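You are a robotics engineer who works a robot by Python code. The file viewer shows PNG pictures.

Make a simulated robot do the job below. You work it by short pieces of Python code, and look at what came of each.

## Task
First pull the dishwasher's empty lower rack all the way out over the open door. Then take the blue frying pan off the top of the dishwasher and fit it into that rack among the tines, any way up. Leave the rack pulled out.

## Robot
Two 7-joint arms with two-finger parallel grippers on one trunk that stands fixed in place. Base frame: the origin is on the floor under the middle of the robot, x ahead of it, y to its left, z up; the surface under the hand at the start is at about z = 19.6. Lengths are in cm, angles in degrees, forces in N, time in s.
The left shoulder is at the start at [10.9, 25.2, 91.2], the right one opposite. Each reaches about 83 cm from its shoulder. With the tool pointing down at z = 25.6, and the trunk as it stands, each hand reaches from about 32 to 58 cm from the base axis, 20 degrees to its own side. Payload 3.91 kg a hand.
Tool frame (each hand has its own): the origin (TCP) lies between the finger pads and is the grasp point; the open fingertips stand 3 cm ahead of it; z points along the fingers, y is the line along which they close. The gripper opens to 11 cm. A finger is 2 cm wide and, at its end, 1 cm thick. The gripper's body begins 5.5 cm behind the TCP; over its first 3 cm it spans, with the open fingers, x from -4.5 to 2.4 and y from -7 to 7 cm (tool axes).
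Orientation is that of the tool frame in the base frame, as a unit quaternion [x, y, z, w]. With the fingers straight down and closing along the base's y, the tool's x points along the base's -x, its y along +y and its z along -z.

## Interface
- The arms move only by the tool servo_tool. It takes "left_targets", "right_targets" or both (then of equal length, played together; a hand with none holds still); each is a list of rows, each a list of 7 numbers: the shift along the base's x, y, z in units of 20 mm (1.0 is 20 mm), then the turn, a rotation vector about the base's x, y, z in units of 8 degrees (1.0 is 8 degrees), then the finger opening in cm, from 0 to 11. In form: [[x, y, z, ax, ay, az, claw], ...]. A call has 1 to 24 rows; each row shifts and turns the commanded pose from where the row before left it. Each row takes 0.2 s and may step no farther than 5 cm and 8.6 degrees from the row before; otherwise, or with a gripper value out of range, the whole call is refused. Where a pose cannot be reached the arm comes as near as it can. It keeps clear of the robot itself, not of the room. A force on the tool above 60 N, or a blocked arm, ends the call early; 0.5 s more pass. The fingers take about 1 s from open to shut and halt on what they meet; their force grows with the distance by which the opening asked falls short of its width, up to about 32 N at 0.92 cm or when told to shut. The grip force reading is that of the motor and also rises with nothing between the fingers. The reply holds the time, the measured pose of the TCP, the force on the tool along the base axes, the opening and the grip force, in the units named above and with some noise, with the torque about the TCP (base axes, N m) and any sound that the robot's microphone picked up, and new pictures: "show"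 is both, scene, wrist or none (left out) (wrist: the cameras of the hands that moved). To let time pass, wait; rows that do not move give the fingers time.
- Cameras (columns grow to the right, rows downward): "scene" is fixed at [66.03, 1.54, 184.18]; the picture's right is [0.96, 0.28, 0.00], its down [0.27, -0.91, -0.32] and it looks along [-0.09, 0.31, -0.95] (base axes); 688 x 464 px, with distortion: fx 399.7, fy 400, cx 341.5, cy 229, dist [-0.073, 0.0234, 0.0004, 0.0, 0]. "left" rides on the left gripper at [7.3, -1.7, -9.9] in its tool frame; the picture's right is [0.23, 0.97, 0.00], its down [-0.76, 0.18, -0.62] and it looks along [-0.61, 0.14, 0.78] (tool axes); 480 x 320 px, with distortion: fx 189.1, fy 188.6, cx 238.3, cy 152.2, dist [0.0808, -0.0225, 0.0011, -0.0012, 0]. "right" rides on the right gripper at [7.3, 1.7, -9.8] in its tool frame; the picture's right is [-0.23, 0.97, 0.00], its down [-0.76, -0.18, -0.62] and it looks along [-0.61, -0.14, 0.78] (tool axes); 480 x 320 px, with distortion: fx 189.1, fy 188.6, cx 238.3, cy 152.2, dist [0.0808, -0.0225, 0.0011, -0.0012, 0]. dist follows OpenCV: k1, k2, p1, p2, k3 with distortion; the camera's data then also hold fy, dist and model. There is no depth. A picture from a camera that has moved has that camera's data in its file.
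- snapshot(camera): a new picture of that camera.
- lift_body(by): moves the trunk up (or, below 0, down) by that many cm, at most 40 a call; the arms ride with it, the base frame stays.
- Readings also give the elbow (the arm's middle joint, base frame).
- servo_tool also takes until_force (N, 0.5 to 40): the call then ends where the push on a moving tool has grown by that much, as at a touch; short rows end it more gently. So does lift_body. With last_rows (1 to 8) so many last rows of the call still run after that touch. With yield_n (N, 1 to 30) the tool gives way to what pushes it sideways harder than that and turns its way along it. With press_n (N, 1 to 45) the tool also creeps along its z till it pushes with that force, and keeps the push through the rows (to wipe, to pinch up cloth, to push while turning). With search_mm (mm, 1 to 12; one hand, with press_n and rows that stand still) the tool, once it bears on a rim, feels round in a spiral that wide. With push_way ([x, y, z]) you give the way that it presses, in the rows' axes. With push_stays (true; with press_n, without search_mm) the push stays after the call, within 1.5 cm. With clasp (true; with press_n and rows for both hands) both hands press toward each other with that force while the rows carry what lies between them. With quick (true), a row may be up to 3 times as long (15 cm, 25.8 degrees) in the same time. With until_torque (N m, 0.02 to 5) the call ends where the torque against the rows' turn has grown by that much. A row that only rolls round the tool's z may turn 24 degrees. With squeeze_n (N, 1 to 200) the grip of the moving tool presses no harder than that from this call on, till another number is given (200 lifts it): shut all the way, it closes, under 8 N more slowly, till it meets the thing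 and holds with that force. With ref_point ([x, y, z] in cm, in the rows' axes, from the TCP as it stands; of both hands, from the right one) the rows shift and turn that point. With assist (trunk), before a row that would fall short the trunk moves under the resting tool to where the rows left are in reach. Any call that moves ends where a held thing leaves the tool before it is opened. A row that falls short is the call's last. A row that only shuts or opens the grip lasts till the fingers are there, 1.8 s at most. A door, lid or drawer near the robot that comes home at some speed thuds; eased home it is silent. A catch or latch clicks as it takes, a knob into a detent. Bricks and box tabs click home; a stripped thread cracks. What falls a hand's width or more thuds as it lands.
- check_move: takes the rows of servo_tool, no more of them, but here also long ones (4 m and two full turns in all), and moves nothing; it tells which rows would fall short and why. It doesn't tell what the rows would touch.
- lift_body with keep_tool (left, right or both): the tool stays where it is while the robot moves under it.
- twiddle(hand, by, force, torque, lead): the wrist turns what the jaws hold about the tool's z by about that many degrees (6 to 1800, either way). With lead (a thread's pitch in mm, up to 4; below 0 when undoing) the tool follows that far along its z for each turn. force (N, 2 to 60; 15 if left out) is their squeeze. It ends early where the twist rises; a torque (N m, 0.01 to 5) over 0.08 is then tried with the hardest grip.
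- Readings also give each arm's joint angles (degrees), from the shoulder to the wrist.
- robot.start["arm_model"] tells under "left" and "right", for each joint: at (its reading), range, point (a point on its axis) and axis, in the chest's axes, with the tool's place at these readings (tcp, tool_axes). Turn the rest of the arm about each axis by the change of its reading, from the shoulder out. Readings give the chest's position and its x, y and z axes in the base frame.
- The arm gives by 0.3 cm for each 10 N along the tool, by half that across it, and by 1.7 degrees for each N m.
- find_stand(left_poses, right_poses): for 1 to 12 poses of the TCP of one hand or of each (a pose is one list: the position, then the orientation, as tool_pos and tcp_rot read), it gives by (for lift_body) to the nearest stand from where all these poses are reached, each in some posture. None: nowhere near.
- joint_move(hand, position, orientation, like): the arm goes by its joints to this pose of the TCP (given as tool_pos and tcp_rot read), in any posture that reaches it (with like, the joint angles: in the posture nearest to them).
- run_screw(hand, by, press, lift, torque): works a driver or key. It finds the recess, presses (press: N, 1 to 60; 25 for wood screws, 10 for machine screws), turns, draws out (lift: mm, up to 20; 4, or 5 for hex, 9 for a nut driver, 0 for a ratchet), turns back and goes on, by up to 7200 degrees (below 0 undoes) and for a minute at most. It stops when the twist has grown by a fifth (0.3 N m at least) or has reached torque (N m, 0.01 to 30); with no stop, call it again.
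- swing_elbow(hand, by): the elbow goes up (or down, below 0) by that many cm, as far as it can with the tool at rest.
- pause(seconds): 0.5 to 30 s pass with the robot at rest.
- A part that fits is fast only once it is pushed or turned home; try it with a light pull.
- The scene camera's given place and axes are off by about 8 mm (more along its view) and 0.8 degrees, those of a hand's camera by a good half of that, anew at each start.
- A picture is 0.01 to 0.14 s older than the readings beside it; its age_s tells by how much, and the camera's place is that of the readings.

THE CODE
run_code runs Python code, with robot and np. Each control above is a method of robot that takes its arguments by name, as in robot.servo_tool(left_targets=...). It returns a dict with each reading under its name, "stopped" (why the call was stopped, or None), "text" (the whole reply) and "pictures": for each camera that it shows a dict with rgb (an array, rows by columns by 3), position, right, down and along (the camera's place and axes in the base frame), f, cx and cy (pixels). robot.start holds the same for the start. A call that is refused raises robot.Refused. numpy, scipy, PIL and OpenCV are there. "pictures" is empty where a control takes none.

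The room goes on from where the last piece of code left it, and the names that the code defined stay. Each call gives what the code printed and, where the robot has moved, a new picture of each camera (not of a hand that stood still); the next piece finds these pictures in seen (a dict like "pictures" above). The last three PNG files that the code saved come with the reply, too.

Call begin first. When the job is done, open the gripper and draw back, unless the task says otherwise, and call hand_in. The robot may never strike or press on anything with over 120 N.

Request:
begin()

```text
The code runs in /workdir/runs/start0.
clock: 0.0
left_tool_pos: [35.88, 42.67, 112.57]
left_tcp_rot: [0.0, 1.0, 0.0, 0.0]
left_contact_force: [0.0, 0.3, -0.6]
left_ft_torque: [0.01, 0.0, 0.01]
left_width: 10.99
left_finger_force: 0.0
left_joint angles: [50.3, 137.0, 20.1, 87.1, 140.7, -115.2, 13.9]
left_elbow: [9.47, 47.18, 116.23]
right_tool_pos: [42.47, 7.65, 107.87]
right_tcp_rot: [0.001, 1.0, -0.001, 0.0]
right_contact_force: [-0.1, -0.1, -0.3]
right_ft_torque: [0.0, -0.02, 0.05]
right_width: 11.0
right_finger_force: 0.0
right_joint angles: [169.3, -5.9, -73.8, 62.6, -58.0, 115.2, -98.6]
right_elbow: [36.3, -18.98, 112.5]
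trunk travel left (down, up): [-17.3, 34.1]
chest position: [9.4, -0.0, 92.48]
chest axes: [[0.7599, 0.0, -0.6501], [0.0, 1.0, 0.0], [0.6501, 0.0, 0.7599]]
at 0 s; pictures: scene, right, left
```

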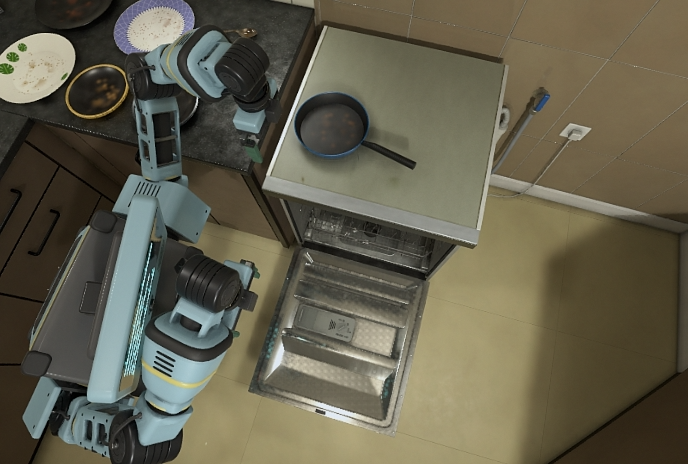

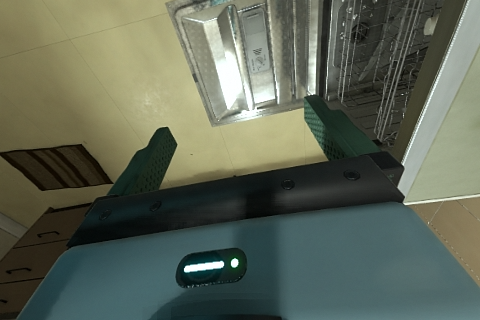

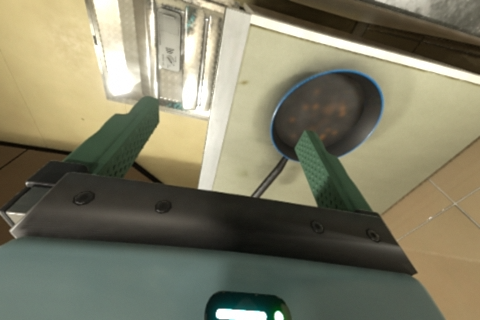

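```python
import numpy as np, cv2, json
from PIL import Image
print(robot.start.keys())
for k,v in robot.start.items():
    if k not in('pictures','text'): print(k, v)
for k,p in robot.start['pictures'].items():
    print(k,{a:b for a,b in p.items() if a!='rgb'})
im=robot.start['pictures']['scene']['rgb']
Image.fromarray(im).crop((230,0,560,464)).resize((990,1392),Image.LANCZOS).save('s.png')
```

```text
dict_keys(['stopped', 'text', 'clock', 'left_tool_pos', 'left_tcp_rot', 'left_contact_force', 'left_ft_torque', 'left_width', 'left_finger_force', 'left_joint angles', 'left_elbow', 'right_tool_pos', 'right_tcp_rot', 'right_contact_force', 'right_ft_torque', 'right_width', 'right_finger_force', 'right_joint angles', 'right_elbow', 'trunk travel left (down, up)', 'chest position', 'chest axes', 'pictures', 'arm_model'])
stopped None
clock 0.0
left_tool_pos [35.88, 42.67, 112.57]
left_tcp_rot [0.0, 1.0, 0.0, 0.0]
left_contact_force [0.0, 0.3, -0.6]
left_ft_torque [0.01, 0.0, 0.01]
left_width 10.99
left_finger_force 0.0
left_joint angles [50.3, 137.0, 20.1, 87.1, 140.7, -115.2, 13.9]
left_elbow [9.47, 47.18, 116.23]
right_tool_pos [42.47, 7.65, 107.87]
right_tcp_rot [0.001, 1.0, -0.001, 0.0]
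right_contact_force [-0.1, -0.1, -0.3]
right_ft_torque [0.0, -0.02, 0.05]
right_width 11.0
right_finger_force 0.0
right_joint angles [169.3, -5.9, -73.8, 62.6, -58.0, 115.2, -98.6]
right_elbow [36.3, -18.98, 112.5]
trunk travel left (down, up) [-17.3, 34.1]
chest position [9.4, -0.0, 92.48]
chest axes [[0.7599, 0.0, -0.6501], [0.0, 1.0, 0.0], [0.6501, 0.0, 0.7599]]
arm_model {'left': {'at': [50.33, 137.0, 20.05, 87.11, 140.68, -115.17, 13.9], 'range': [[-66.0, 170.0], [-23.0, 147.0], [-147.0, 147.0], [2.0, 144.0], [-164.0, 164.0], [-115.0, 115.0], [-172.0, 172.0]], 'point': [[2.0, 18.2, 0.0], [2.0, 25.2, 0.0], [-3.62, 32.01, 4.66], [-15.48, 47.14, 18.15], [-13.39, 47.1, 28.22], [-5.23, 42.59, 46.91], [-1.65, 42.59, 42.73]], 'axis': [[0.0, -1.0, 0.0], [0.6383, 0.0, 0.7698], [0.563, -0.6819, -0.4669], [0.712, 0.6871, -0.1449], [-0.3907, 0.2161, -0.8948], [-0.1812, -0.9711, -0.1554], [-0.6507, -0.0001, 0.7593]], 'slides': [False, False, False, False, False, False, False], 'tcp': [7.14, 42.59, 32.48], 'tool_axes': [[-0.7593, -0.0015, -0.6507], [-0.0012, 1.0, -0.0009], [0.6507, 0.0001, -0.7593]]}, 'right': {'at': [169.25, -5.85, -73.77, 62.58, -58.02, 115.16, -98.56], 'range': [[-66.0, 170.0], [-23.0, 147.0], [-147.0, 147.0], [2.0, 144.0], [-164.0, 164.0], [-115.0, 115.0], [-172.0, 172.0]], 'point': [[2.0, -18.2, 0.0], [2.0, -25.2, 0.0], [3.85, -24.18, 9.76], [7.3, -18.94, 32.39], [6.48, -11.19, 39.1], [2.84, 7.5, 47.68], [6.41, 7.5, 43.51]], 'axis': [[0.0, -1.0, 0.0], [0.9825, 0.0, -0.1865], [0.1855, 0.1019, 0.9773], [-0.938, -0.278, 0.2071], [-0.1745, 0.8948, 0.411], [-0.7509, 0.1491, -0.6434], [0.6507, 0.0005, -0.7593]], 'slides': [False, False, False, False, False, False, False], 'tcp': [15.2, 7.51, 33.25], 'tool_axes': [[-0.7593, 0.0002, -0.6507], [-0.0001, 1.0, 0.0005],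 [0.6507, 0.0005, -0.7593]]}}
scene {'position': array([ 66.03,   1.54, 184.18]), 'right': array([0.9591, 0.2829, 0.    ]), 'down': array([ 0.2682, -0.9093, -0.3181]), 'along': array([-0.09  ,  0.3051, -0.9481]), 'f': 399.7, 'cx': 341.5, 'cy': 229.0, 'fy': 400.0, 'dist': array([-0.073 ,  0.0234,  0.0004,  0.    ,  0.    ]), 'model': 'radial', 'age_s': 0.061}
right {'position': array([ 35.18,   9.22, 117.75]), 'right': array([0.2278, 0.9737, 0.001 ]), 'down': array([ 0.7607, -0.1786,  0.624 ]), 'along': array([ 0.6077, -0.1414, -0.7814]), 'f': 189.1, 'cx': 238.3, 'cy': 152.2, 'fy': 188.6, 'dist': array([ 0.0808, -0.0225,  0.0011, -0.0012,  0.    ]), 'model': 'radial', 'age_s': 0.022}
left {'position': array([ 28.59,  40.86, 122.44]), 'right': array([-2.296e-01,  9.733e-01, -9.000e-04]), 'down': array([0.7608, 0.18  , 0.6235]), 'along': array([ 0.607 ,  0.1425, -0.7818]), 'f': 189.1, 'cx': 238.3, 'cy': 152.2, 'fy': 188.6, 'dist': array([ 0.0808, -0.0225,  0.0011, -0.0012,  0.    ]), 'model': 'radial', 'age_s': 0.014}
at 0 s; pictures: s.png
```

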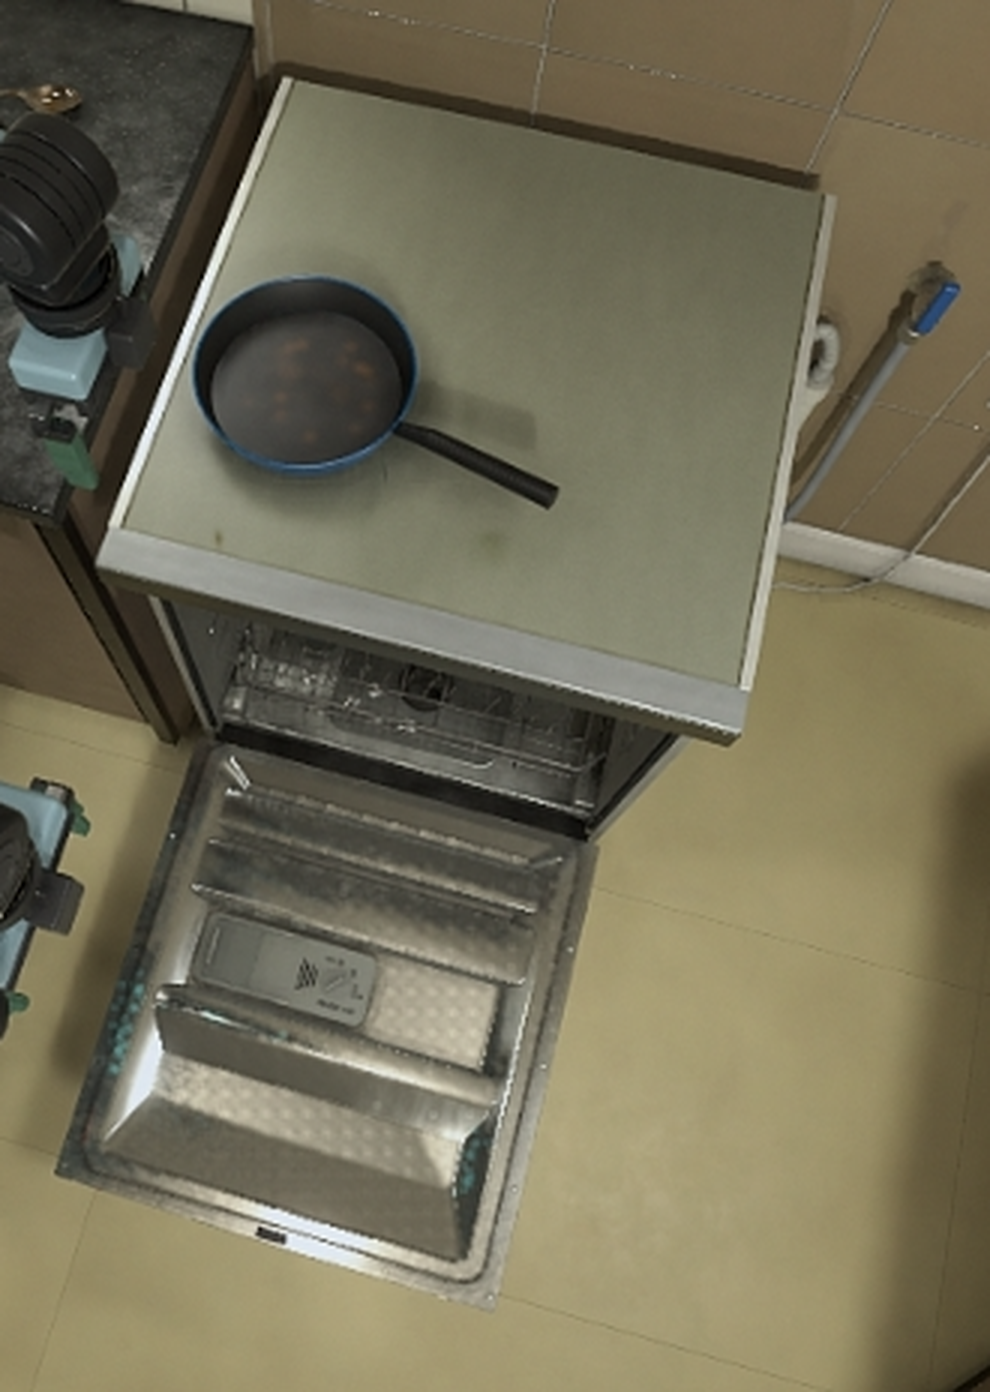

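```python
from scipy.spatial.transform import Rotation as Rot
def K(p): return np.array([[p['f'],0,p['cx']],[0,p.get('fy',p['f']),p['cy']],[0,0,1.]])
def Rc(p):
    R=np.array([p['right'],p['down'],p['along']],float)
    return R
def ray(p,u,v):
    n=cv2.undistortPoints(np.array([[[u,v]]],float),K(p),np.array(p['dist'],float))[0,0]
    d=Rc(p).T@np.array([n[0],n[1],1.]); return np.array(p['position'],float),d/np.linalg.norm(d)
def onz(p,u,v,z,ax=2):
    o,d=ray(p,u,v); return o+d*(z-o[ax])/d[ax]
def proj(p,X):
    X=np.atleast_2d(np.array(X,float)); c=(X-np.array(p['position']))@Rc(p).T
    uv,_=cv2.projectPoints(c,np.zeros(3),np.zeros(3),K(p),np.array(p['dist'],float)); return uv[:,0]
def tri(*obs):
    A=np.zeros((3,3));b=np.zeros(3);rs=[]
    for p,u,v in obs:
        o,d=ray(p,u,v);M=np.eye(3)-np.outer(d,d);A+=M;b+=M@o;rs.append((o,M))
    X=np.linalg.solve(A,b); return X.round(2),[round(float(np.linalg.norm(M@(X-o))),2) for o,M in rs]
def zoom(p,box,s,name,grid=20):
    im=Image.fromarray(p['rgb']).crop(box); im=im.resize((int(im.width*s),int(im.height*s)),Image.LANCZOS)
    a=np.array(im).copy()
    if grid:
        for x in range((box[0]//grid+1)*grid,box[2],grid):
            X=int((x+.5-box[0])*s); cv2.line(a,(X,0),(X,8),(255,255,0),1); cv2.putText(a,str(x),(X-12,20),0,.4,(255,255,0),1)
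        for y in range((box[1]//grid+1)*grid,box[3],grid):
            Y=int((y+.5-box[1])*s); cv2.line(a,(0,Y),(8,Y),(255,255,0),1); cv2.putText(a,str(y),(10,Y+4),0,.4,(255,255,0),1)
    Image.fromarray(a).save(name)
P0=robot.start['pictures']
zoom(P0['right'],(140,0,480,220),4,'r.png')
zoom(P0['left'],(60,0,480,220),3.3,'l.png')
S=P0['scene']
for n,(u,v) in dict(dl=(249,390),dr=(395,435),hl=(298,247),hr=(429,282)).items(): print(n,onz(S,u,v,20).round(1))
for n,(u,v) in dict(fl=(263,188),fr=(477,243),bl=(324,26),br=(508,66),pan=(332,124),hend=(414,165)).items(): print(n,onz(S,u,v,85).round(1))
```

```text
dl [ 34.7 -18.7  20. ]
dr [ 92.8 -18.1  20. ]
hl [34.9 41.3 20. ]
hr [92.  42.4 20. ]
fl [32.8 38.7 85. ]
fr [91.6 39.8 85. ]
bl [31.7 98.1 85. ]
br [91.2 99.5 85. ]
pan [44.9 63.3 85. ]
hend [70.6 57.1 85. ]
at 0 s; pictures: r.png, l.png
```

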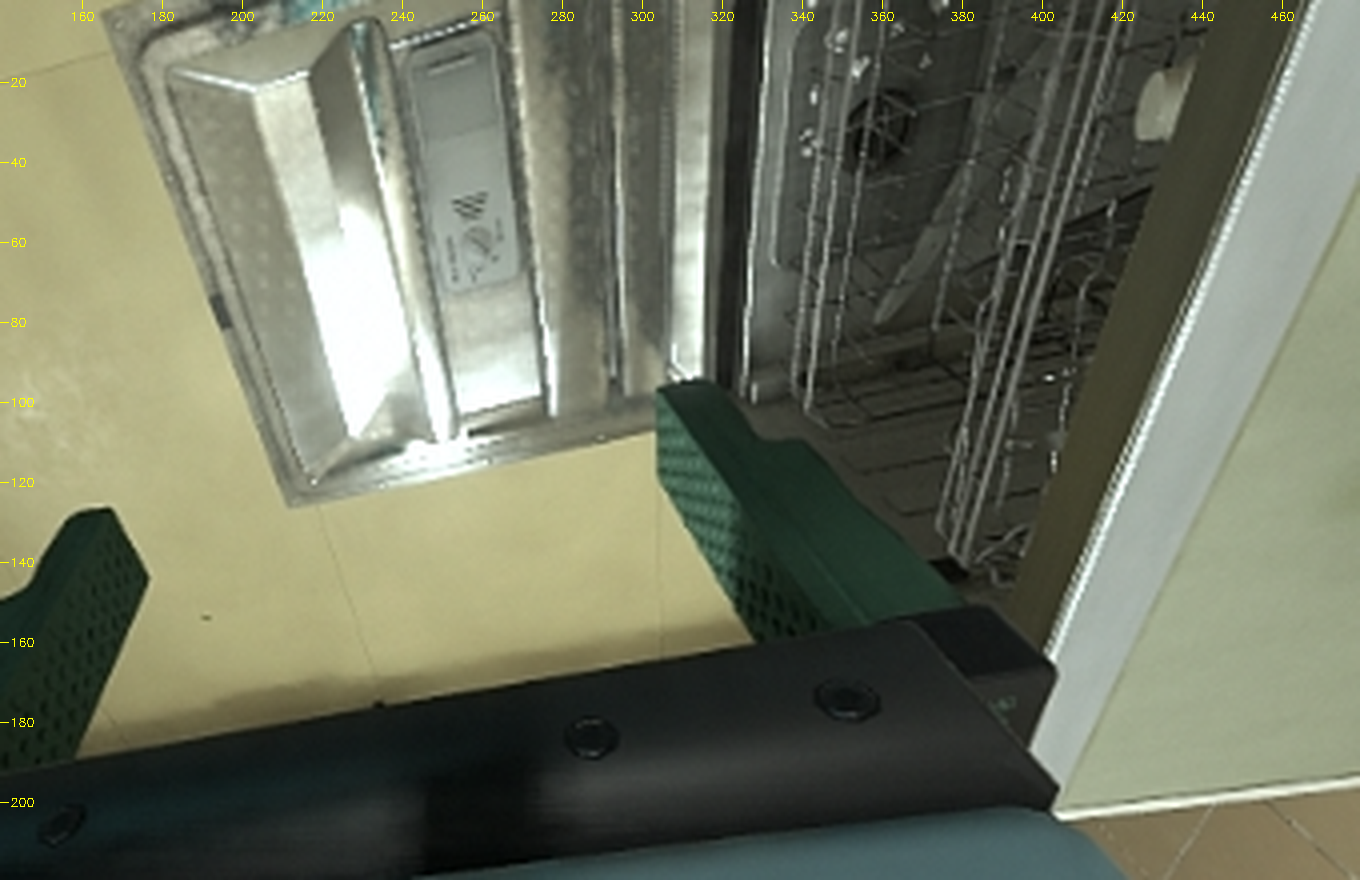

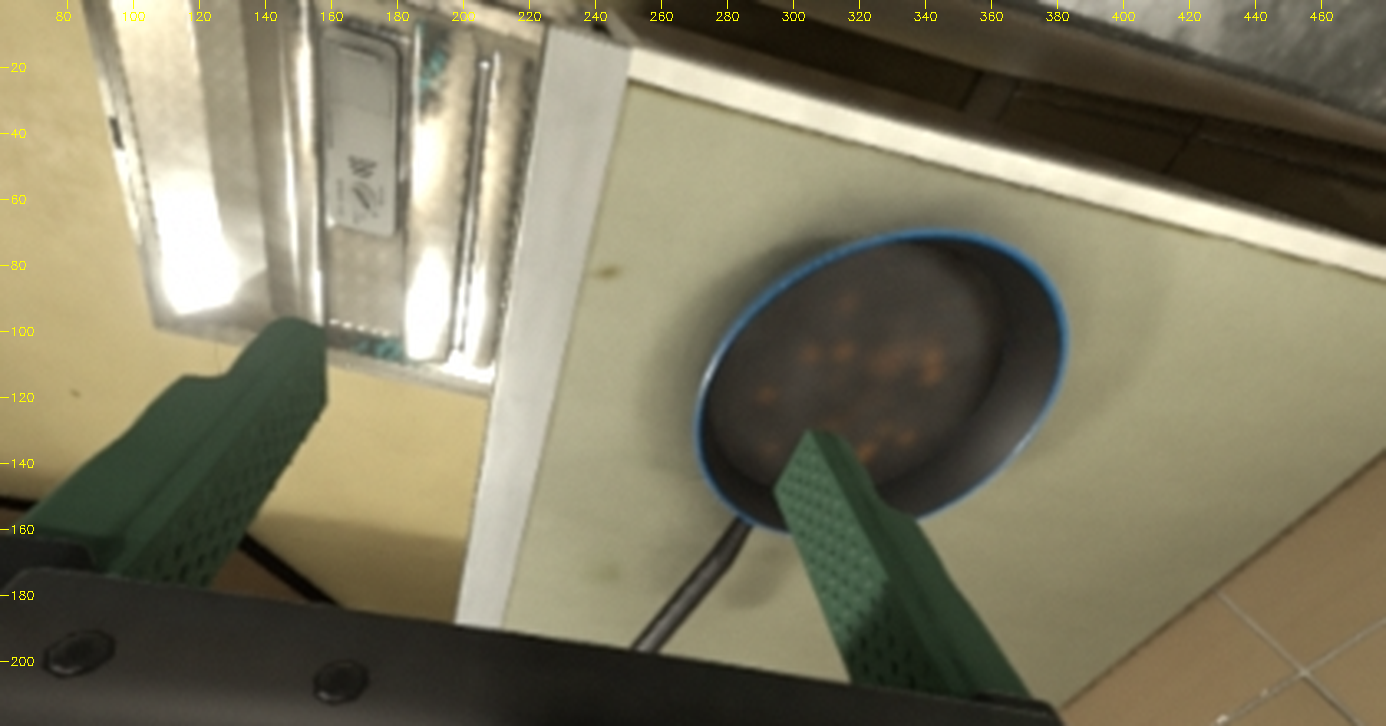

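```python
L=P0['left'];R=P0['right']
print('door corner',tri((S,394.5,435.5),(R,211.5,126),(L,107,99)))
print('latch',tri((S,319.7,411.3),(R,194.5,77),(L,94.5,40)))
print('stain',tri((S,302.3,179),(L,243.5,82)))
print('stain2',tri((S,393,179.5),(L,243,173)))
print('front left corner',tri((S,262.3,188.5),(L,226,8)))
print('handle root',tri((S,363,142.5),(L,285,157)))
def q(Rm): return Rot.from_matrix(Rm).as_quat().round(5).tolist()
def frame(z,y):
    z=np.array(z,float);z/=np.linalg.norm(z);y=np.array(y,float);y-=z*(y@z);y/=np.linalg.norm(y);return np.column_stack([np.cross(y,z),y,z])
for hand in('left','right'):
  for tilt in (0,30,45,60,90):
    t=np.radians(tilt); z=[0,np.sin(t),-np.cos(t)]
    for sgn in(1,-1):
        Rm=frame(z,[0,sgn*np.cos(t),sgn*np.sin(t)])
        poses=[[58,y,35]+q(Rm) for y in(44,20,-10)]
        try: r=robot.find_stand(**{hand+'_poses':poses}); print(hand,tilt,sgn,r['text'] if isinstance(r,dict) else r)
        except Exception as e: print(e)
```

```text
door corner (array([ 91.74, -20.59,  15.13]), [2.36, 0.92, 1.61])
latch (array([ 61.37, -19.68,  16.48]), [2.09, 0.83, 1.47])
stain (array([41.46, 45.18, 82.25]), [0.28, 0.28])
stain2 (array([66.01, 51.36, 83.74]), [0.38, 0.38])
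front left corner (array([30.97, 39.55, 81.16]), [0.56, 0.56])
handle root (array([55.31, 59.02, 86.52]), [0.04, 0.04])
left 0 1 by: None
left 0 -1 by: None
left 30 1 by: None
left 30 -1 by: None
left 45 1 by: None
left 45 -1 by: None
left 60 1 by: None
left 60 -1 by: None
left 90 1 by: None
left 90 -1 by: None
right 0 1 by: None
right 0 -1 by: None
right 30 1 by: None
right 30 -1 by: None
right 45 1 by: None
right 45 -1 by: None
right 60 1 by: None
right 60 -1 by: None
right 90 1 by: None
right 90 -1 by: None
at 0 s; pictures: scene
```

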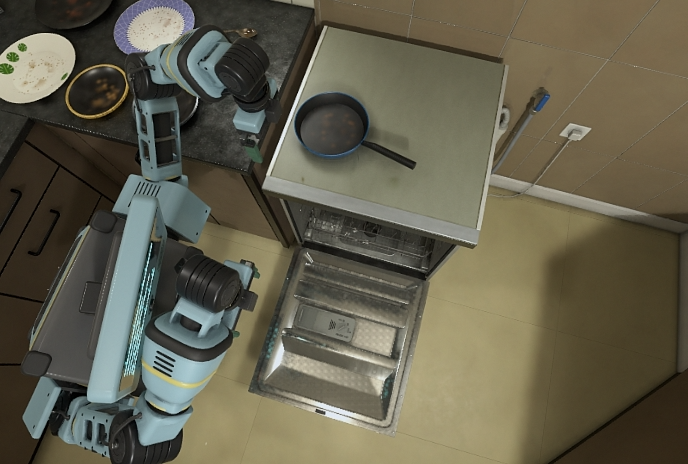

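```python
import time
t0=time.time()
def fs(hand,poses):
    try:
        r=robot.find_stand(**{hand+'_poses':poses}); return r.get('by')
    except Exception as e: return str(e)
print(robot.find_stand(left_poses=[[50,20,35,0,1,0,0]]))
for hand in('left','right'):
  for x in (45,60):
    for y in (44,20,-10):
      out=[]
      for tilt in (0,30,60):
        t=np.radians(tilt); z=[0,np.sin(t),-np.cos(t)]
        Rm=frame(z,[0,np.cos(t),np.sin(t)])
        out.append(fs(hand,[[x,y,35]+q(Rm)]))
      print(hand,x,y,out)
print(time.time()-t0)
```

```text
{'stopped': None, 'text': 'by: -10.0', 'by': -10.0, 'pictures': {}}
left 45 44 [-10.0, -10.0, -10.0]
left 45 20 [0.0, -10.0, -10.0]
left 45 -10 [-10.0, None, None]
left 60 44 [-10.0, -10.0, -10.0]
left 60 20 [-10.0, -10.0, None]
left 60 -10 [None, None, None]
right 45 44 [None, None, None]
right 45 20 [None, -10.0, -10.0]
right 45 -10 [-10.0, -10.0, -10.0]
right 60 44 [None, None, None]
right 60 20 [None, None, None]
right 60 -10 [-10.0, -10.0, -10.0]
7.071667909622192
at 0 s; pictures: scene
```

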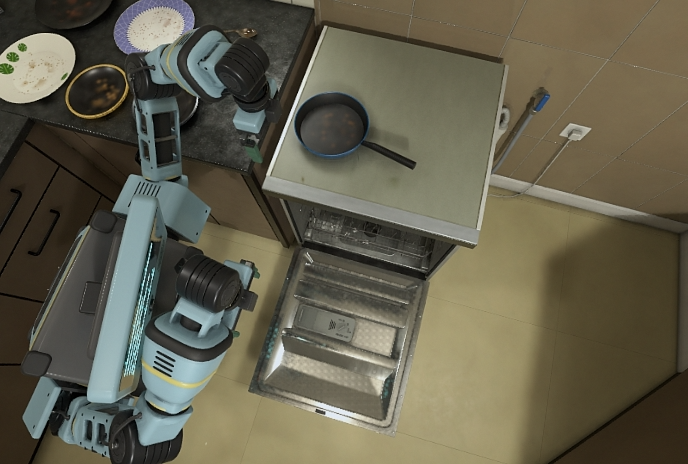

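```python
from scipy.optimize import least_squares
AM=robot.start['arm_model']
ST=dict(robot.start)
def upd(r):
    for k,v in r.items():
        if k not in('pictures',): ST[k]=v
    return r
def chest(): return np.array(ST['chest position']),np.array(ST['chest axes'])
def fk(hand,qd,ch=None):
    m=AM[hand];c,A=ch or chest()
    Rt=np.eye(3);t=np.zeros(3);pts=[];axs=[]
    for i in range(7):
        p=np.array(m['point'][i]);a=np.array(m['axis'][i]);a=a/np.linalg.norm(a)
        pts.append(Rt@p+t);axs.append(Rt@a)
        Ri=cv2.Rodrigues(a*np.radians(qd[i]-m['at'][i]))[0]
        t=Rt@(p-Ri@p)+t;Rt=Rt@Ri
    tcp=Rt@np.array(m['tcp'])+t;Rm=Rt@np.array(m['tool_axes']).T
    return c+A.T@tcp,A.T@Rm,np.array([c+A.T@p for p in pts]),np.array([A.T@a for a in axs])
def ik(hand,pos,Rm,q0,ch=None,margin=1.0,it=60):
    rg=np.array(AM[hand]['range']);lo=rg[:,0]+margin;hi=rg[:,1]-margin
    qq=np.clip(np.array(q0,float),lo,hi)
    for _ in range(it):
        p,Rr,pts,axs=fk(hand,qq,ch)
        e=np.r_[pos-p,20*cv2.Rodrigues(Rm@Rr.T)[0].ravel()]
        if np.linalg.norm(e)<0.03:break
        J=np.vstack([np.cross(axs,p-pts).T,20*axs.T])
        free=np.ones(7,bool)
        for _ in range(3):
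            Jf=J*free
            dq=np.degrees(Jf.T@np.linalg.solve(Jf@Jf.T+4*np.eye(6),e))
            bad=((qq<=lo+1e-6)&(dq<0))|((qq>=hi-1e-6)&(dq>0))
            if not bad.any():break
            free&=~bad
        dq*=min(1,20/max(1e-9,abs(dq).max()))
        qq=np.clip(qq+dq,lo,hi)
    return qq,np.linalg.norm(e)
def pose(hand): return np.array(ST[hand+'_tool_pos']),Rot.from_quat(ST[hand+'_tcp_rot']).as_matrix()
def rows_to(p0,R0,p1,R1,w,step=4.0,ang=7.0):
    d=np.array(p1,float)-p0;rv=np.degrees(Rot.from_matrix(R1@R0.T).as_rotvec())
    n=max(1,int(np.ceil(max(np.linalg.norm(d)/step,np.linalg.norm(rv)/ang))))
    return [list(map(float,np.r_[d/n/2,rv/n/8,w])) for _ in range(n)]
def brief(hand,r):
    print(hand,'stop:',r['stopped'],'pos',r[hand+'_tool_pos'],'q',r[hand+'_tcp_rot'],'F',r[hand+'_contact_force'],'T',r[hand+'_ft_torque'],'w',r[hand+'_width'],'gf',r[hand+'_finger_force'],'\n   J',r[hand+'_joint angles'],'elb',r[hand+'_elbow'],'t',r['clock'], {k:v for k,v in r.items() if 'sound' in k or 'heard' in k})
W={'left':11,'right':11}
def move(hand,p1=None,R1=None,w=None,step=4.0,ang=7.0,check=False,quiet=False,**kw):
    p0,R0=pose(hand)
    if p1 is None:p1=p0
    if R1 is None:R1=R0
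    if w is None:w=W[hand]
    rows=rows_to(p0,R0,p1,R1,w,step,ang)
    if check:
        if len(rows)>24: rows=rows_to(p0,R0,p1,R1,w,step*len(rows)/23,ang*len(rows)/23)
        r=robot.check_move(**{hand+'_targets':rows});print(r['text']);return r
    W[hand]=w
    for i in range(0,len(rows),24):
        r=upd(robot.servo_tool(**{hand+'_targets':rows[i:i+24]},**kw))
        if r['stopped']:break
    if not quiet or r['stopped']:brief(hand,r)
    return r
for h in('left','right'):
    p,Rr,pts,_=fk(h,ST[h+'_joint angles']);print(p.round(1),pts.round(1).tolist())
def Rz(a):return Rot.from_euler('z',a,degrees=True).as_matrix()
def Rx(a):return Rot.from_euler('x',a,degrees=True).as_matrix()
def Ry(a):return Rot.from_euler('y',a,degrees=True).as_matrix()
D=Rot.from_quat([0,1,0,0]).as_matrix()
move('right',[52,5,65],Rx(25)@Rz(75)@D,check=True)
move('right',[50,5,70],Rx(35)@Rz(45)@D,check=True)
```

```text
[ 35.9  42.6 112.5] [[10.9, 18.2, 91.2], [10.9, 25.2, 91.2], [9.7, 32.0, 98.4], [9.4, 47.1, 116.3], [17.6, 47.1, 122.6], [35.9, 42.6, 131.5], [35.9, 42.6, 126.0]]
[ 42.5   7.5 107.9] [[10.9, -18.2, 91.2], [10.9, -25.2, 91.2], [18.7, -24.2, 97.4], [36.0, -18.9, 112.4], [39.7, -11.2, 118.0], [42.5, 7.5, 126.9], [42.5, 7.5, 121.4]]
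right hand would fall short: row 12 (row 12: joint 7 at its end (1 is at the shoulder); short by 1.8 cm and 4.0 degrees; another posture of the arm reaches the last pose; with assist the robot looks for a place from which the rows are in reach)
every row is in reach
at 0 s; pictures: scene
```

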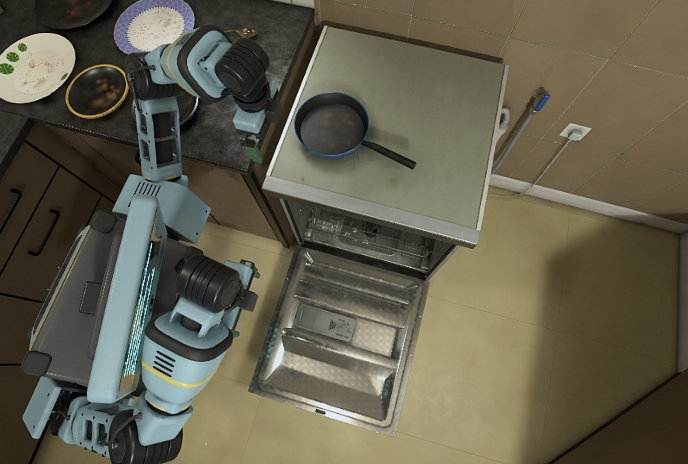

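```python
r=move('right',[50,8,62],Rx(25)@Rz(50)@D,check=True)
if 'every row' in r['text']:
    r=move('right',[50,8,62],Rx(25)@Rz(50)@D)
    print(r['text'])
```

```text
every row is in reach
right stop: None pos [50.01, 7.87, 61.79] q [-0.412, 0.884, 0.198, 0.094] F [0.3, -0.7, -0.3] T [0.0, -0.07, -0.02] w 11.0 gf 0.0 
   J [117.3, 13.4, -94.8, 94.4, -99.9, 58.3, -148.8] elb [43.23, -29.84, 83.45] t 3.0 {}
clock: 3.0
left_tool_pos: [35.85, 42.67, 112.59]
left_tcp_rot: [0.0, 1.0, 0.0, 0.0]
left_contact_force: [0.2, 0.4, -0.4]
left_ft_torque: [0.01, -0.03, 0.02]
left_width: 10.99
left_finger_force: 0.2
left_joint angles: [50.4, 137.1, 20.0, 87.1, 140.7, -115.1, 13.8]
left_elbow: [9.29, 46.85, 116.35]
right_tool_pos: [50.01, 7.87, 61.79]
right_tcp_rot: [-0.412, 0.884, 0.198, 0.094]
right_contact_force: [0.3, -0.7, -0.3]
right_ft_torque: [0.0, -0.07, -0.02]
right_width: 11.0
right_finger_force: 0.0
right_joint angles: [117.3, 13.4, -94.8, 94.4, -99.9, 58.3, -148.8]
right_elbow: [43.23, -29.84, 83.45]
right joints allow a turn about the tool's z of: [360.0, -20.0]
trunk travel left (down, up): [-17.3, 34.1]
chest position: [9.38, -0.0, 92.48]
chest axes: [[0.76, 0.0, -0.6499], [0.0, 1.0, 0.0], [0.6499, 0.0, 0.76]]
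at 3 s; pictures: scene, right
```

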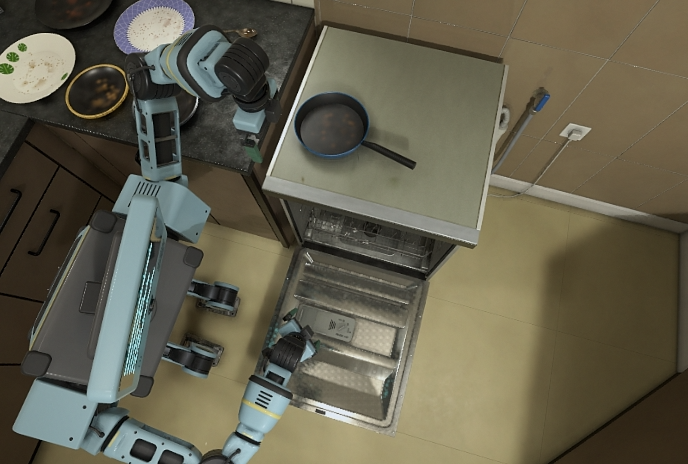

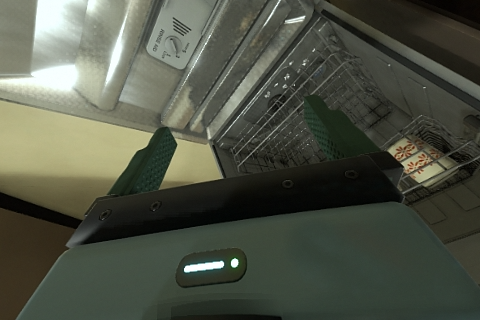

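```python
def snap(c):
    r=robot.snapshot(camera=c); return r['pictures'][c]
def zoomg(p,box,s,name,g=0.6,grid=20):
    pp=dict(p);pp['rgb']=(255*(p['rgb']/255.)**g).astype(np.uint8);zoom(pp,box,s,name,grid)
V={}
V['r1']=seen['right']
for tgt in ([52,16,50],):
  for Rm in (Rx(50)@Rz(60)@D,Rx(55)@Rz(45)@D):
    r=move('right',tgt,Rm,check=True)
    if 'every row' in r['text']:
        move('right',tgt,Rm);break
V['r2']=snap('right')
zoomg(V['r2'],(0,0,480,240),3,'a.png')
```

```text
right hand would fall short: row 3, 4 (row 3: joint 7 at its end (1 is at the shoulder); short by 0.8 cm and 1.0 degrees; another posture of the arm reaches the last pose; with assist the robot looks for a place from which the rows are in reach)
right hand would fall short: row 4, 5 (row 4: joint 7 at its end (1 is at the shoulder); short by 0.4 cm and 1.0 degrees; another posture of the arm reaches the last pose; with assist the robot looks for a place from which the rows are in reach)
at 3 s; pictures: scene, a.png
```

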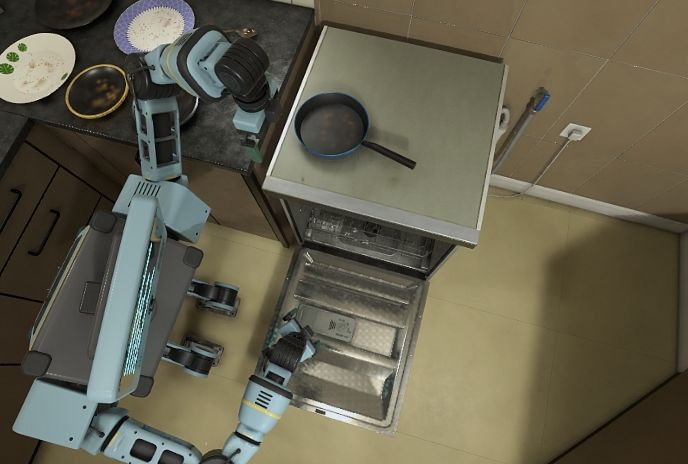

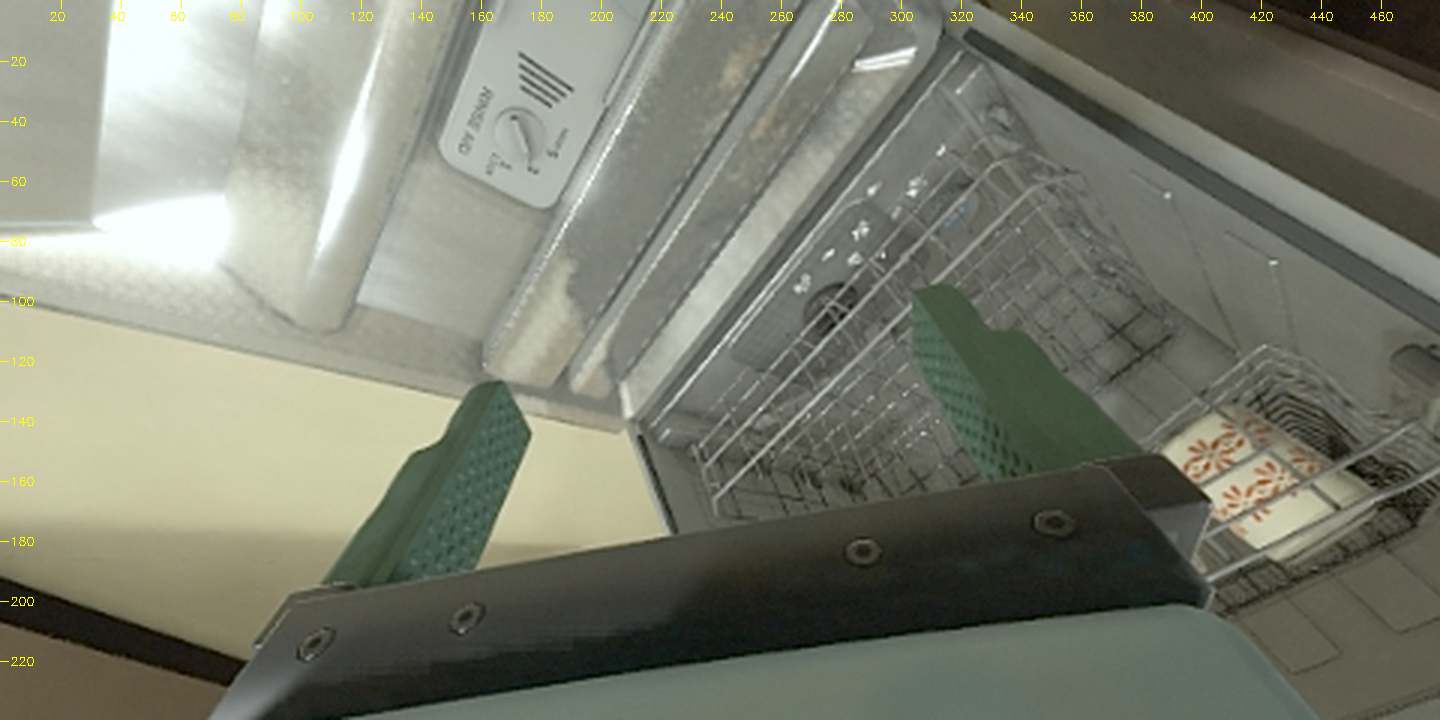

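```python
r=move('right',[52,8,58],Rx(45)@Rz(-30)@D,check=True)
if 'every row' in r['text']:
    move('right',[52,8,58],Rx(45)@Rz(-30)@D)
    V['r2']=snap('right')
    r=move('right',[52,14,52],Rx(68)@Rz(-90)@D,check=True)
    if 'every row' in r['text']:
        move('right',[52,14,52],Rx(68)@Rz(-90)@D)
V['r3']=snap('right')
zoomg(V['r3'],(0,0,480,240),3,'a.png')
```

```text
every row is in reach
right stop: None pos [52.18, 7.99, 58.31] q [0.239, 0.892, 0.372, -0.101] F [-0.1, 0.8, 0.3] T [0.02, 0.01, -0.01] w 11.0 gf 0.1 
   J [102.0, 19.1, -85.7, 89.3, -96.2, 43.0, -89.5] elb [39.47, -33.37, 75.8] t 5.9 {}
every row is in reach
right stop: None pos [51.93, 13.88, 51.98] q [0.586, 0.586, 0.394, -0.397] F [-0.1, -0.5, -0.1] T [-0.01, -0.03, 0.03] w 11.0 gf 0.1 
   J [82.0, 8.4, -71.8, 67.9, -70.9, 34.5, -76.3] elb [33.7, -27.23, 66.61] t 8.3 {}
at 8 s; pictures: scene, right, a.png
```

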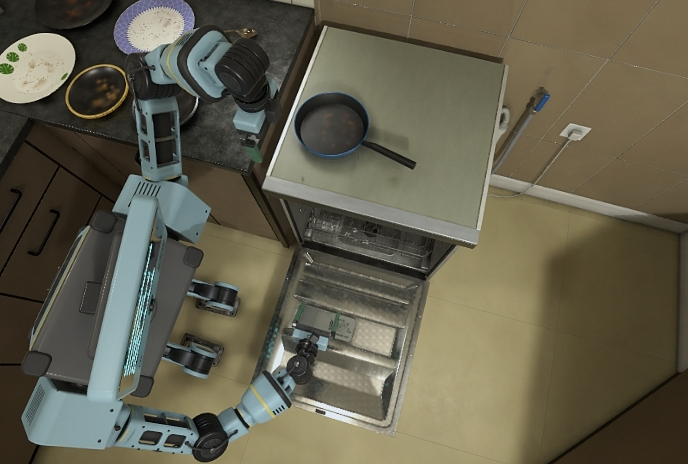

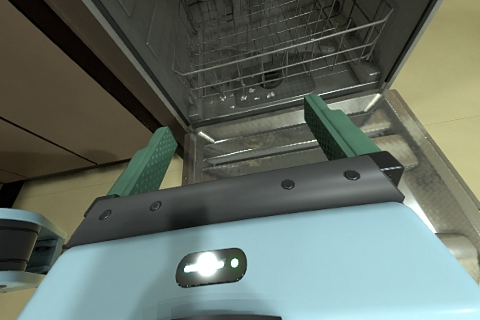

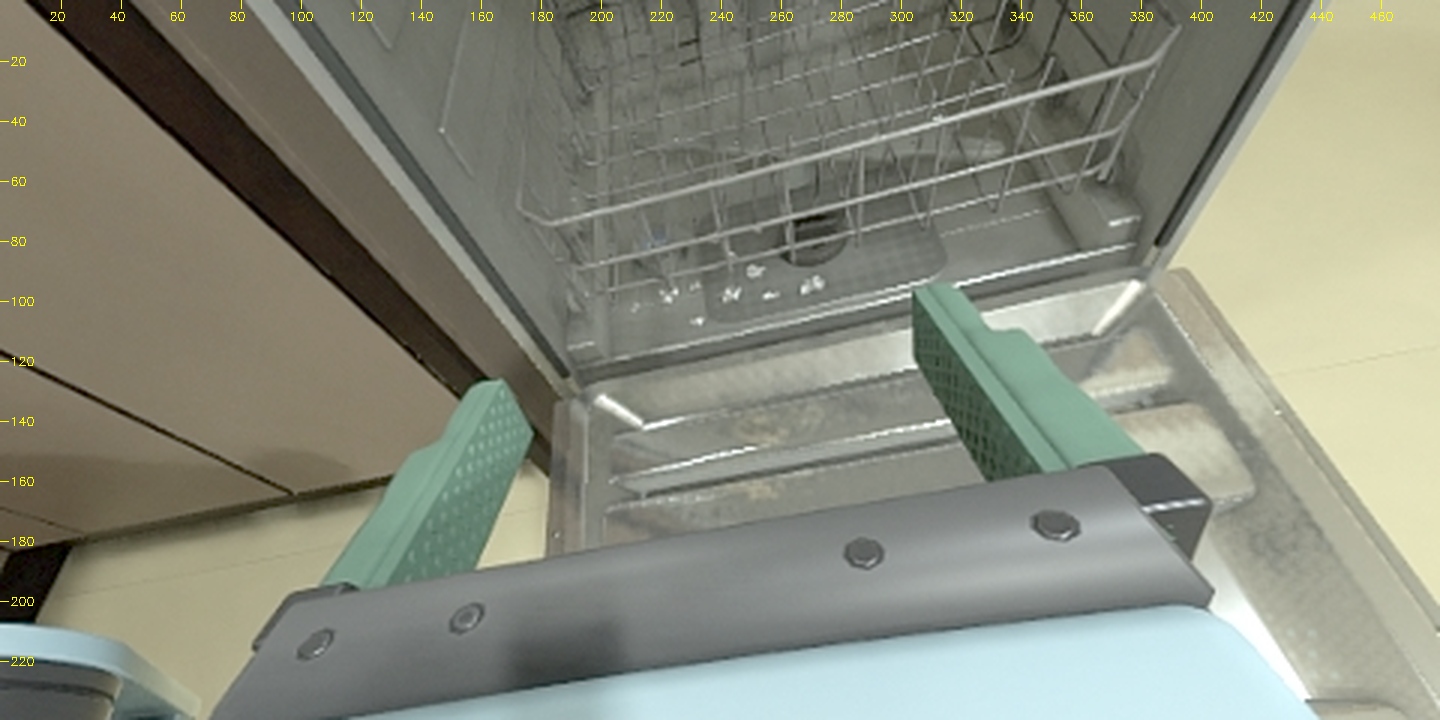

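```python
def trymove(hand,p,Rm,**kw):
    r=move(hand,p,Rm,check=True)
    if 'every row' in r['text']: return move(hand,p,Rm,**kw)
trymove('right',[48,22,62],Rx(85)@Rz(-90)@D)
V['r4']=snap('right')
zoomg(V['r4'],(80,0,480,200),3.5,'a.png')
trymove('right',[46,19,48],Rx(88)@Rz(-90)@D)
V['r5']=snap('right')
zoomg(V['r5'],(80,0,480,200),3.5,'b.png')
```

```text
every row is in reach
right stop: None pos [47.98, 22.1, 61.8] q [0.52, 0.522, 0.478, -0.478] F [-0.2, -0.4, -0.2] T [0.02, -0.02, -0.02] w 11.0 gf 0.0 
   J [78.5, 1.5, -67.5, 75.6, -66.9, 28.0, -79.2] elb [32.47, -23.4, 65.67] t 9.7 {}
every row is in reach
right stop: None pos [45.73, 18.8, 47.98] q [0.51, 0.508, 0.493, -0.489] F [0.0, -0.7, -0.1] T [-0.02, 0.01, 0.05] w 11.0 gf 0.0 
   J [64.0, -5.4, -53.2, 51.1, -56.8, 46.1, -115.5] elb [25.53, -19.42, 61.93] t 11.1 {}
at 11 s; pictures: scene, right, a.png, b.png
```

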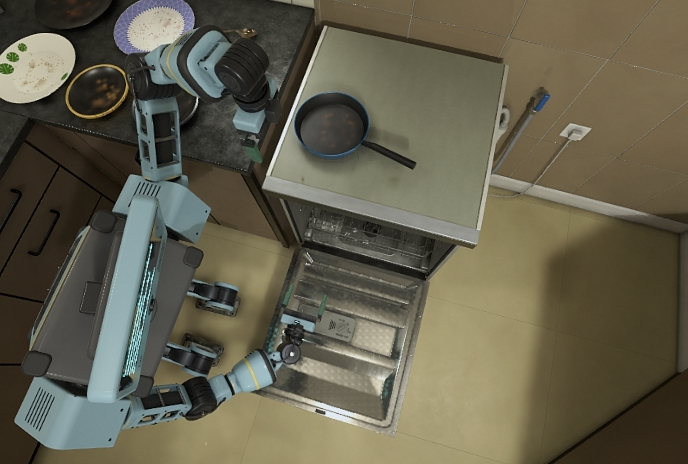

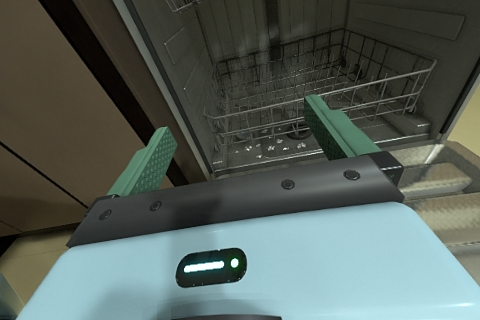

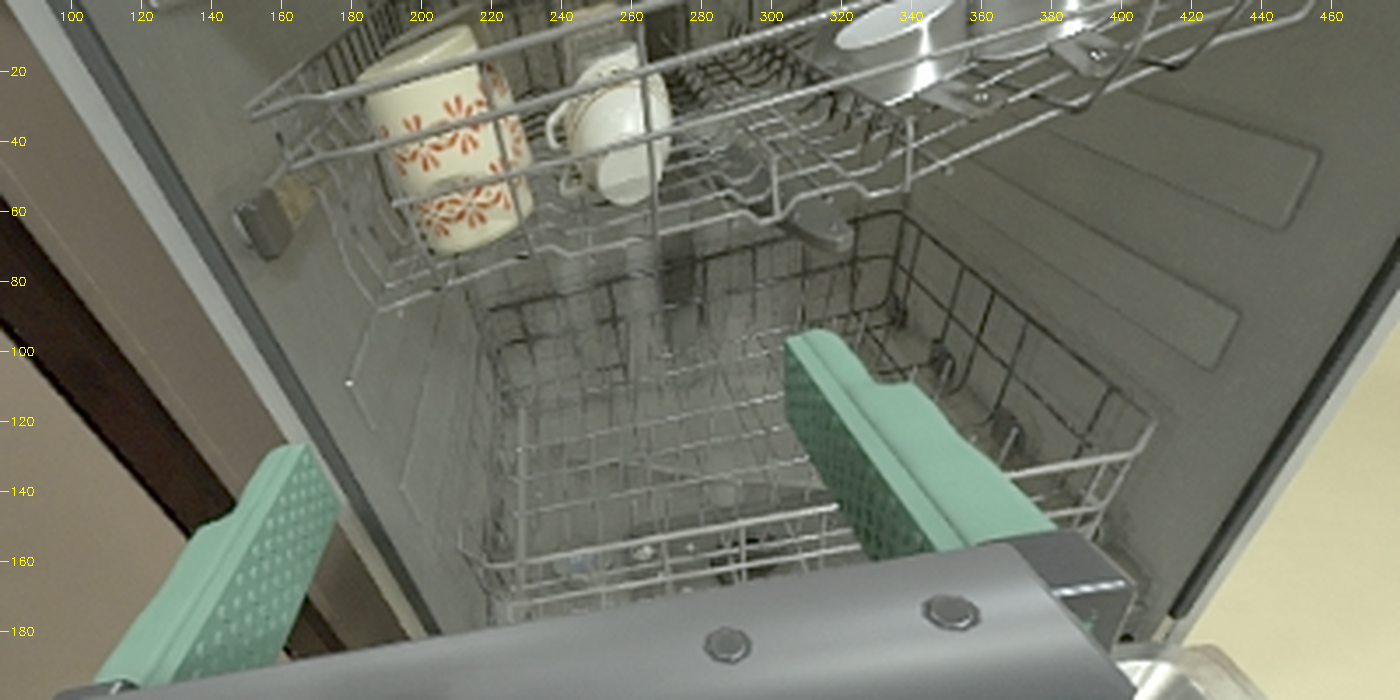

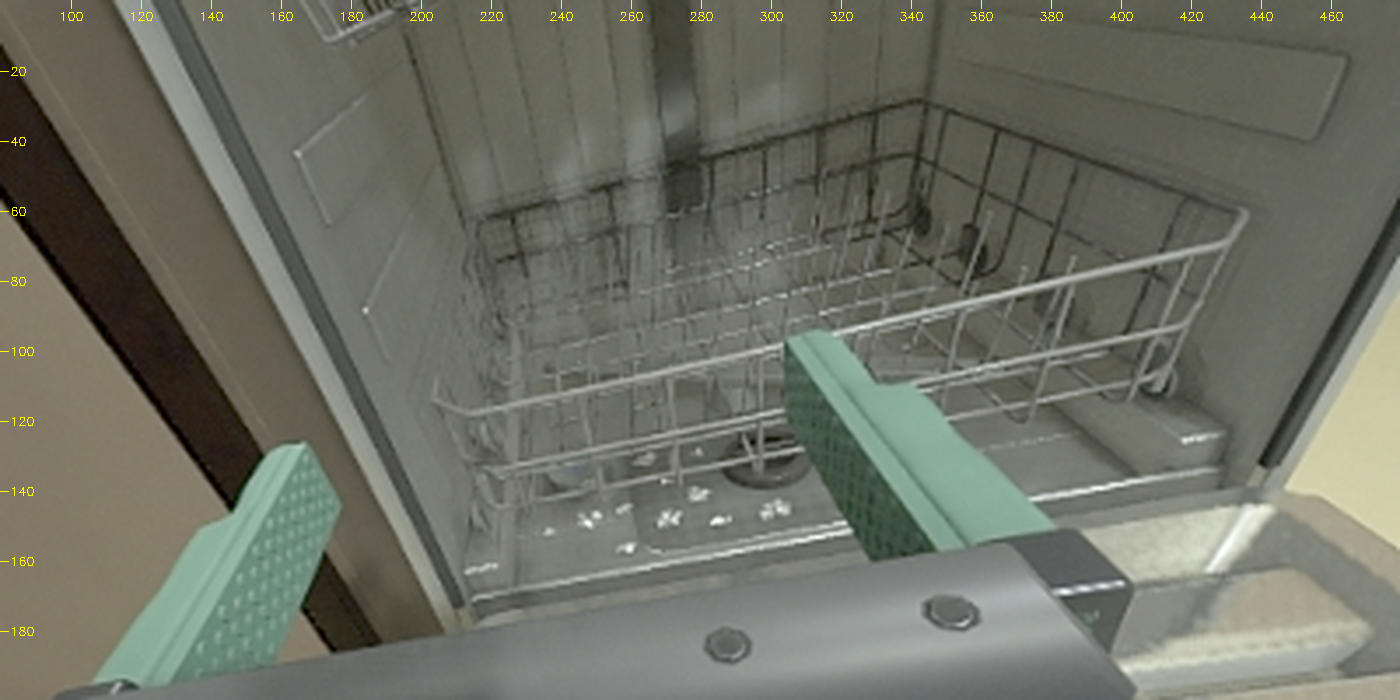

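```python
print('FL',tri((V['r3'],183,74.5),(V['r5'],214.4,118),(V['r4'],220,162)))
print('FR',tri((V['r3'],383.5,20.5),(V['r5'],430.4,68),(V['r4'],403.8,128.6)))
print('FL up',tri((V['r3'],172.5,68),(V['r5'],203.5,114),(V['r4'],211,155)))
print('FR up',tri((V['r3'],392.5,9),(V['r5'],435,60),(V['r4'],409,119.5)))
print('mid L',tri((V['r3'],191.5,89),(V['r5'],221,135.5),(V['r4'],224,173)))
print('mid R',tri((V['r3'],372.5,43),(V['r5'],418.5,92),(V['r4'],394,144)))
print('BR',tri((V['r5'],342,28),(V['r4'],337,59.5)))
print('upper LL',tri((V['r5'],174.4,11.5),(V['r4'],188.6,87.5)))
for n,(u,v) in dict(a=(150,30),b=(165,45),c=(192,58),d=(260,10),e=(330,55)).items(): print(n,[onz(V['r4'],u,v,y,1).round(1) for y in(43,46)])
print('tub L', tri((V['r3'],188.5,125),(V['r5'],211,173)),'tub R', tri((V['r3'],385.5,81),(V['r5'],442,132.5),(V['r4'],416.5,175)))
for u,v in [(214,60),(237,55),(262,45),(285,40),(307,35),(330,28),(348,20)]: print(onz(V['r3'],u,v,46.5,1).round(1))
zoomg(V['r3'],(160,0,410,130),5.5,'a.png')
```

```text
FL (array([36.85, 49.35, 33.86]), [0.23, 0.2, 0.15])
FR (array([81.83, 49.45, 34.08]), [0.53, 0.29, 0.3])
FL up (array([33.61, 53.26, 33.55]), [0.18, 0.07, 0.11])
FR up (array([84.56, 52.29, 34.1 ]), [0.51, 0.29, 0.28])
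mid L (array([36.5 , 50.3 , 28.11]), [0.11, 0.38, 0.28])
mid R (array([81.65, 49.8 , 29.  ]), [0.4, 0.28, 0.33])
BR (array([84.81, 97.72, 33.74]), [0.11, 0.11])
upper LL (array([35.83, 52.95, 54.49]), [0.08, 0.08])
a [array([37.5, 43. , 66.6]), array([36.3, 46. , 66.3])]
b [array([38.5, 43. , 64.7]), array([37.4, 46. , 64.1])]
c [array([41.5, 43. , 62.3]), array([40.7, 46. , 61.6])]
d [array([51.9, 43. , 65.6]), array([52.2, 46. , 65.1])]
e [array([61.1, 43. , 58. ]), array([62.2, 46. , 56.8])]
tub L (array([32.44, 43.99, 21.1 ]), [0.01, 0.01]) tub R (array([87.11, 46.17, 19.46]), [0.52, 0.21, 0.37])
[45.9 46.5 37.1]
[51.1 46.5 36.9]
[56.6 46.5 37.6]
[61.3 46.5 37.3]
[65.6 46.5 37. ]
[70.  46.5 37.1]
[73.1 46.5 37.6]
at 11 s; pictures: a.png
```

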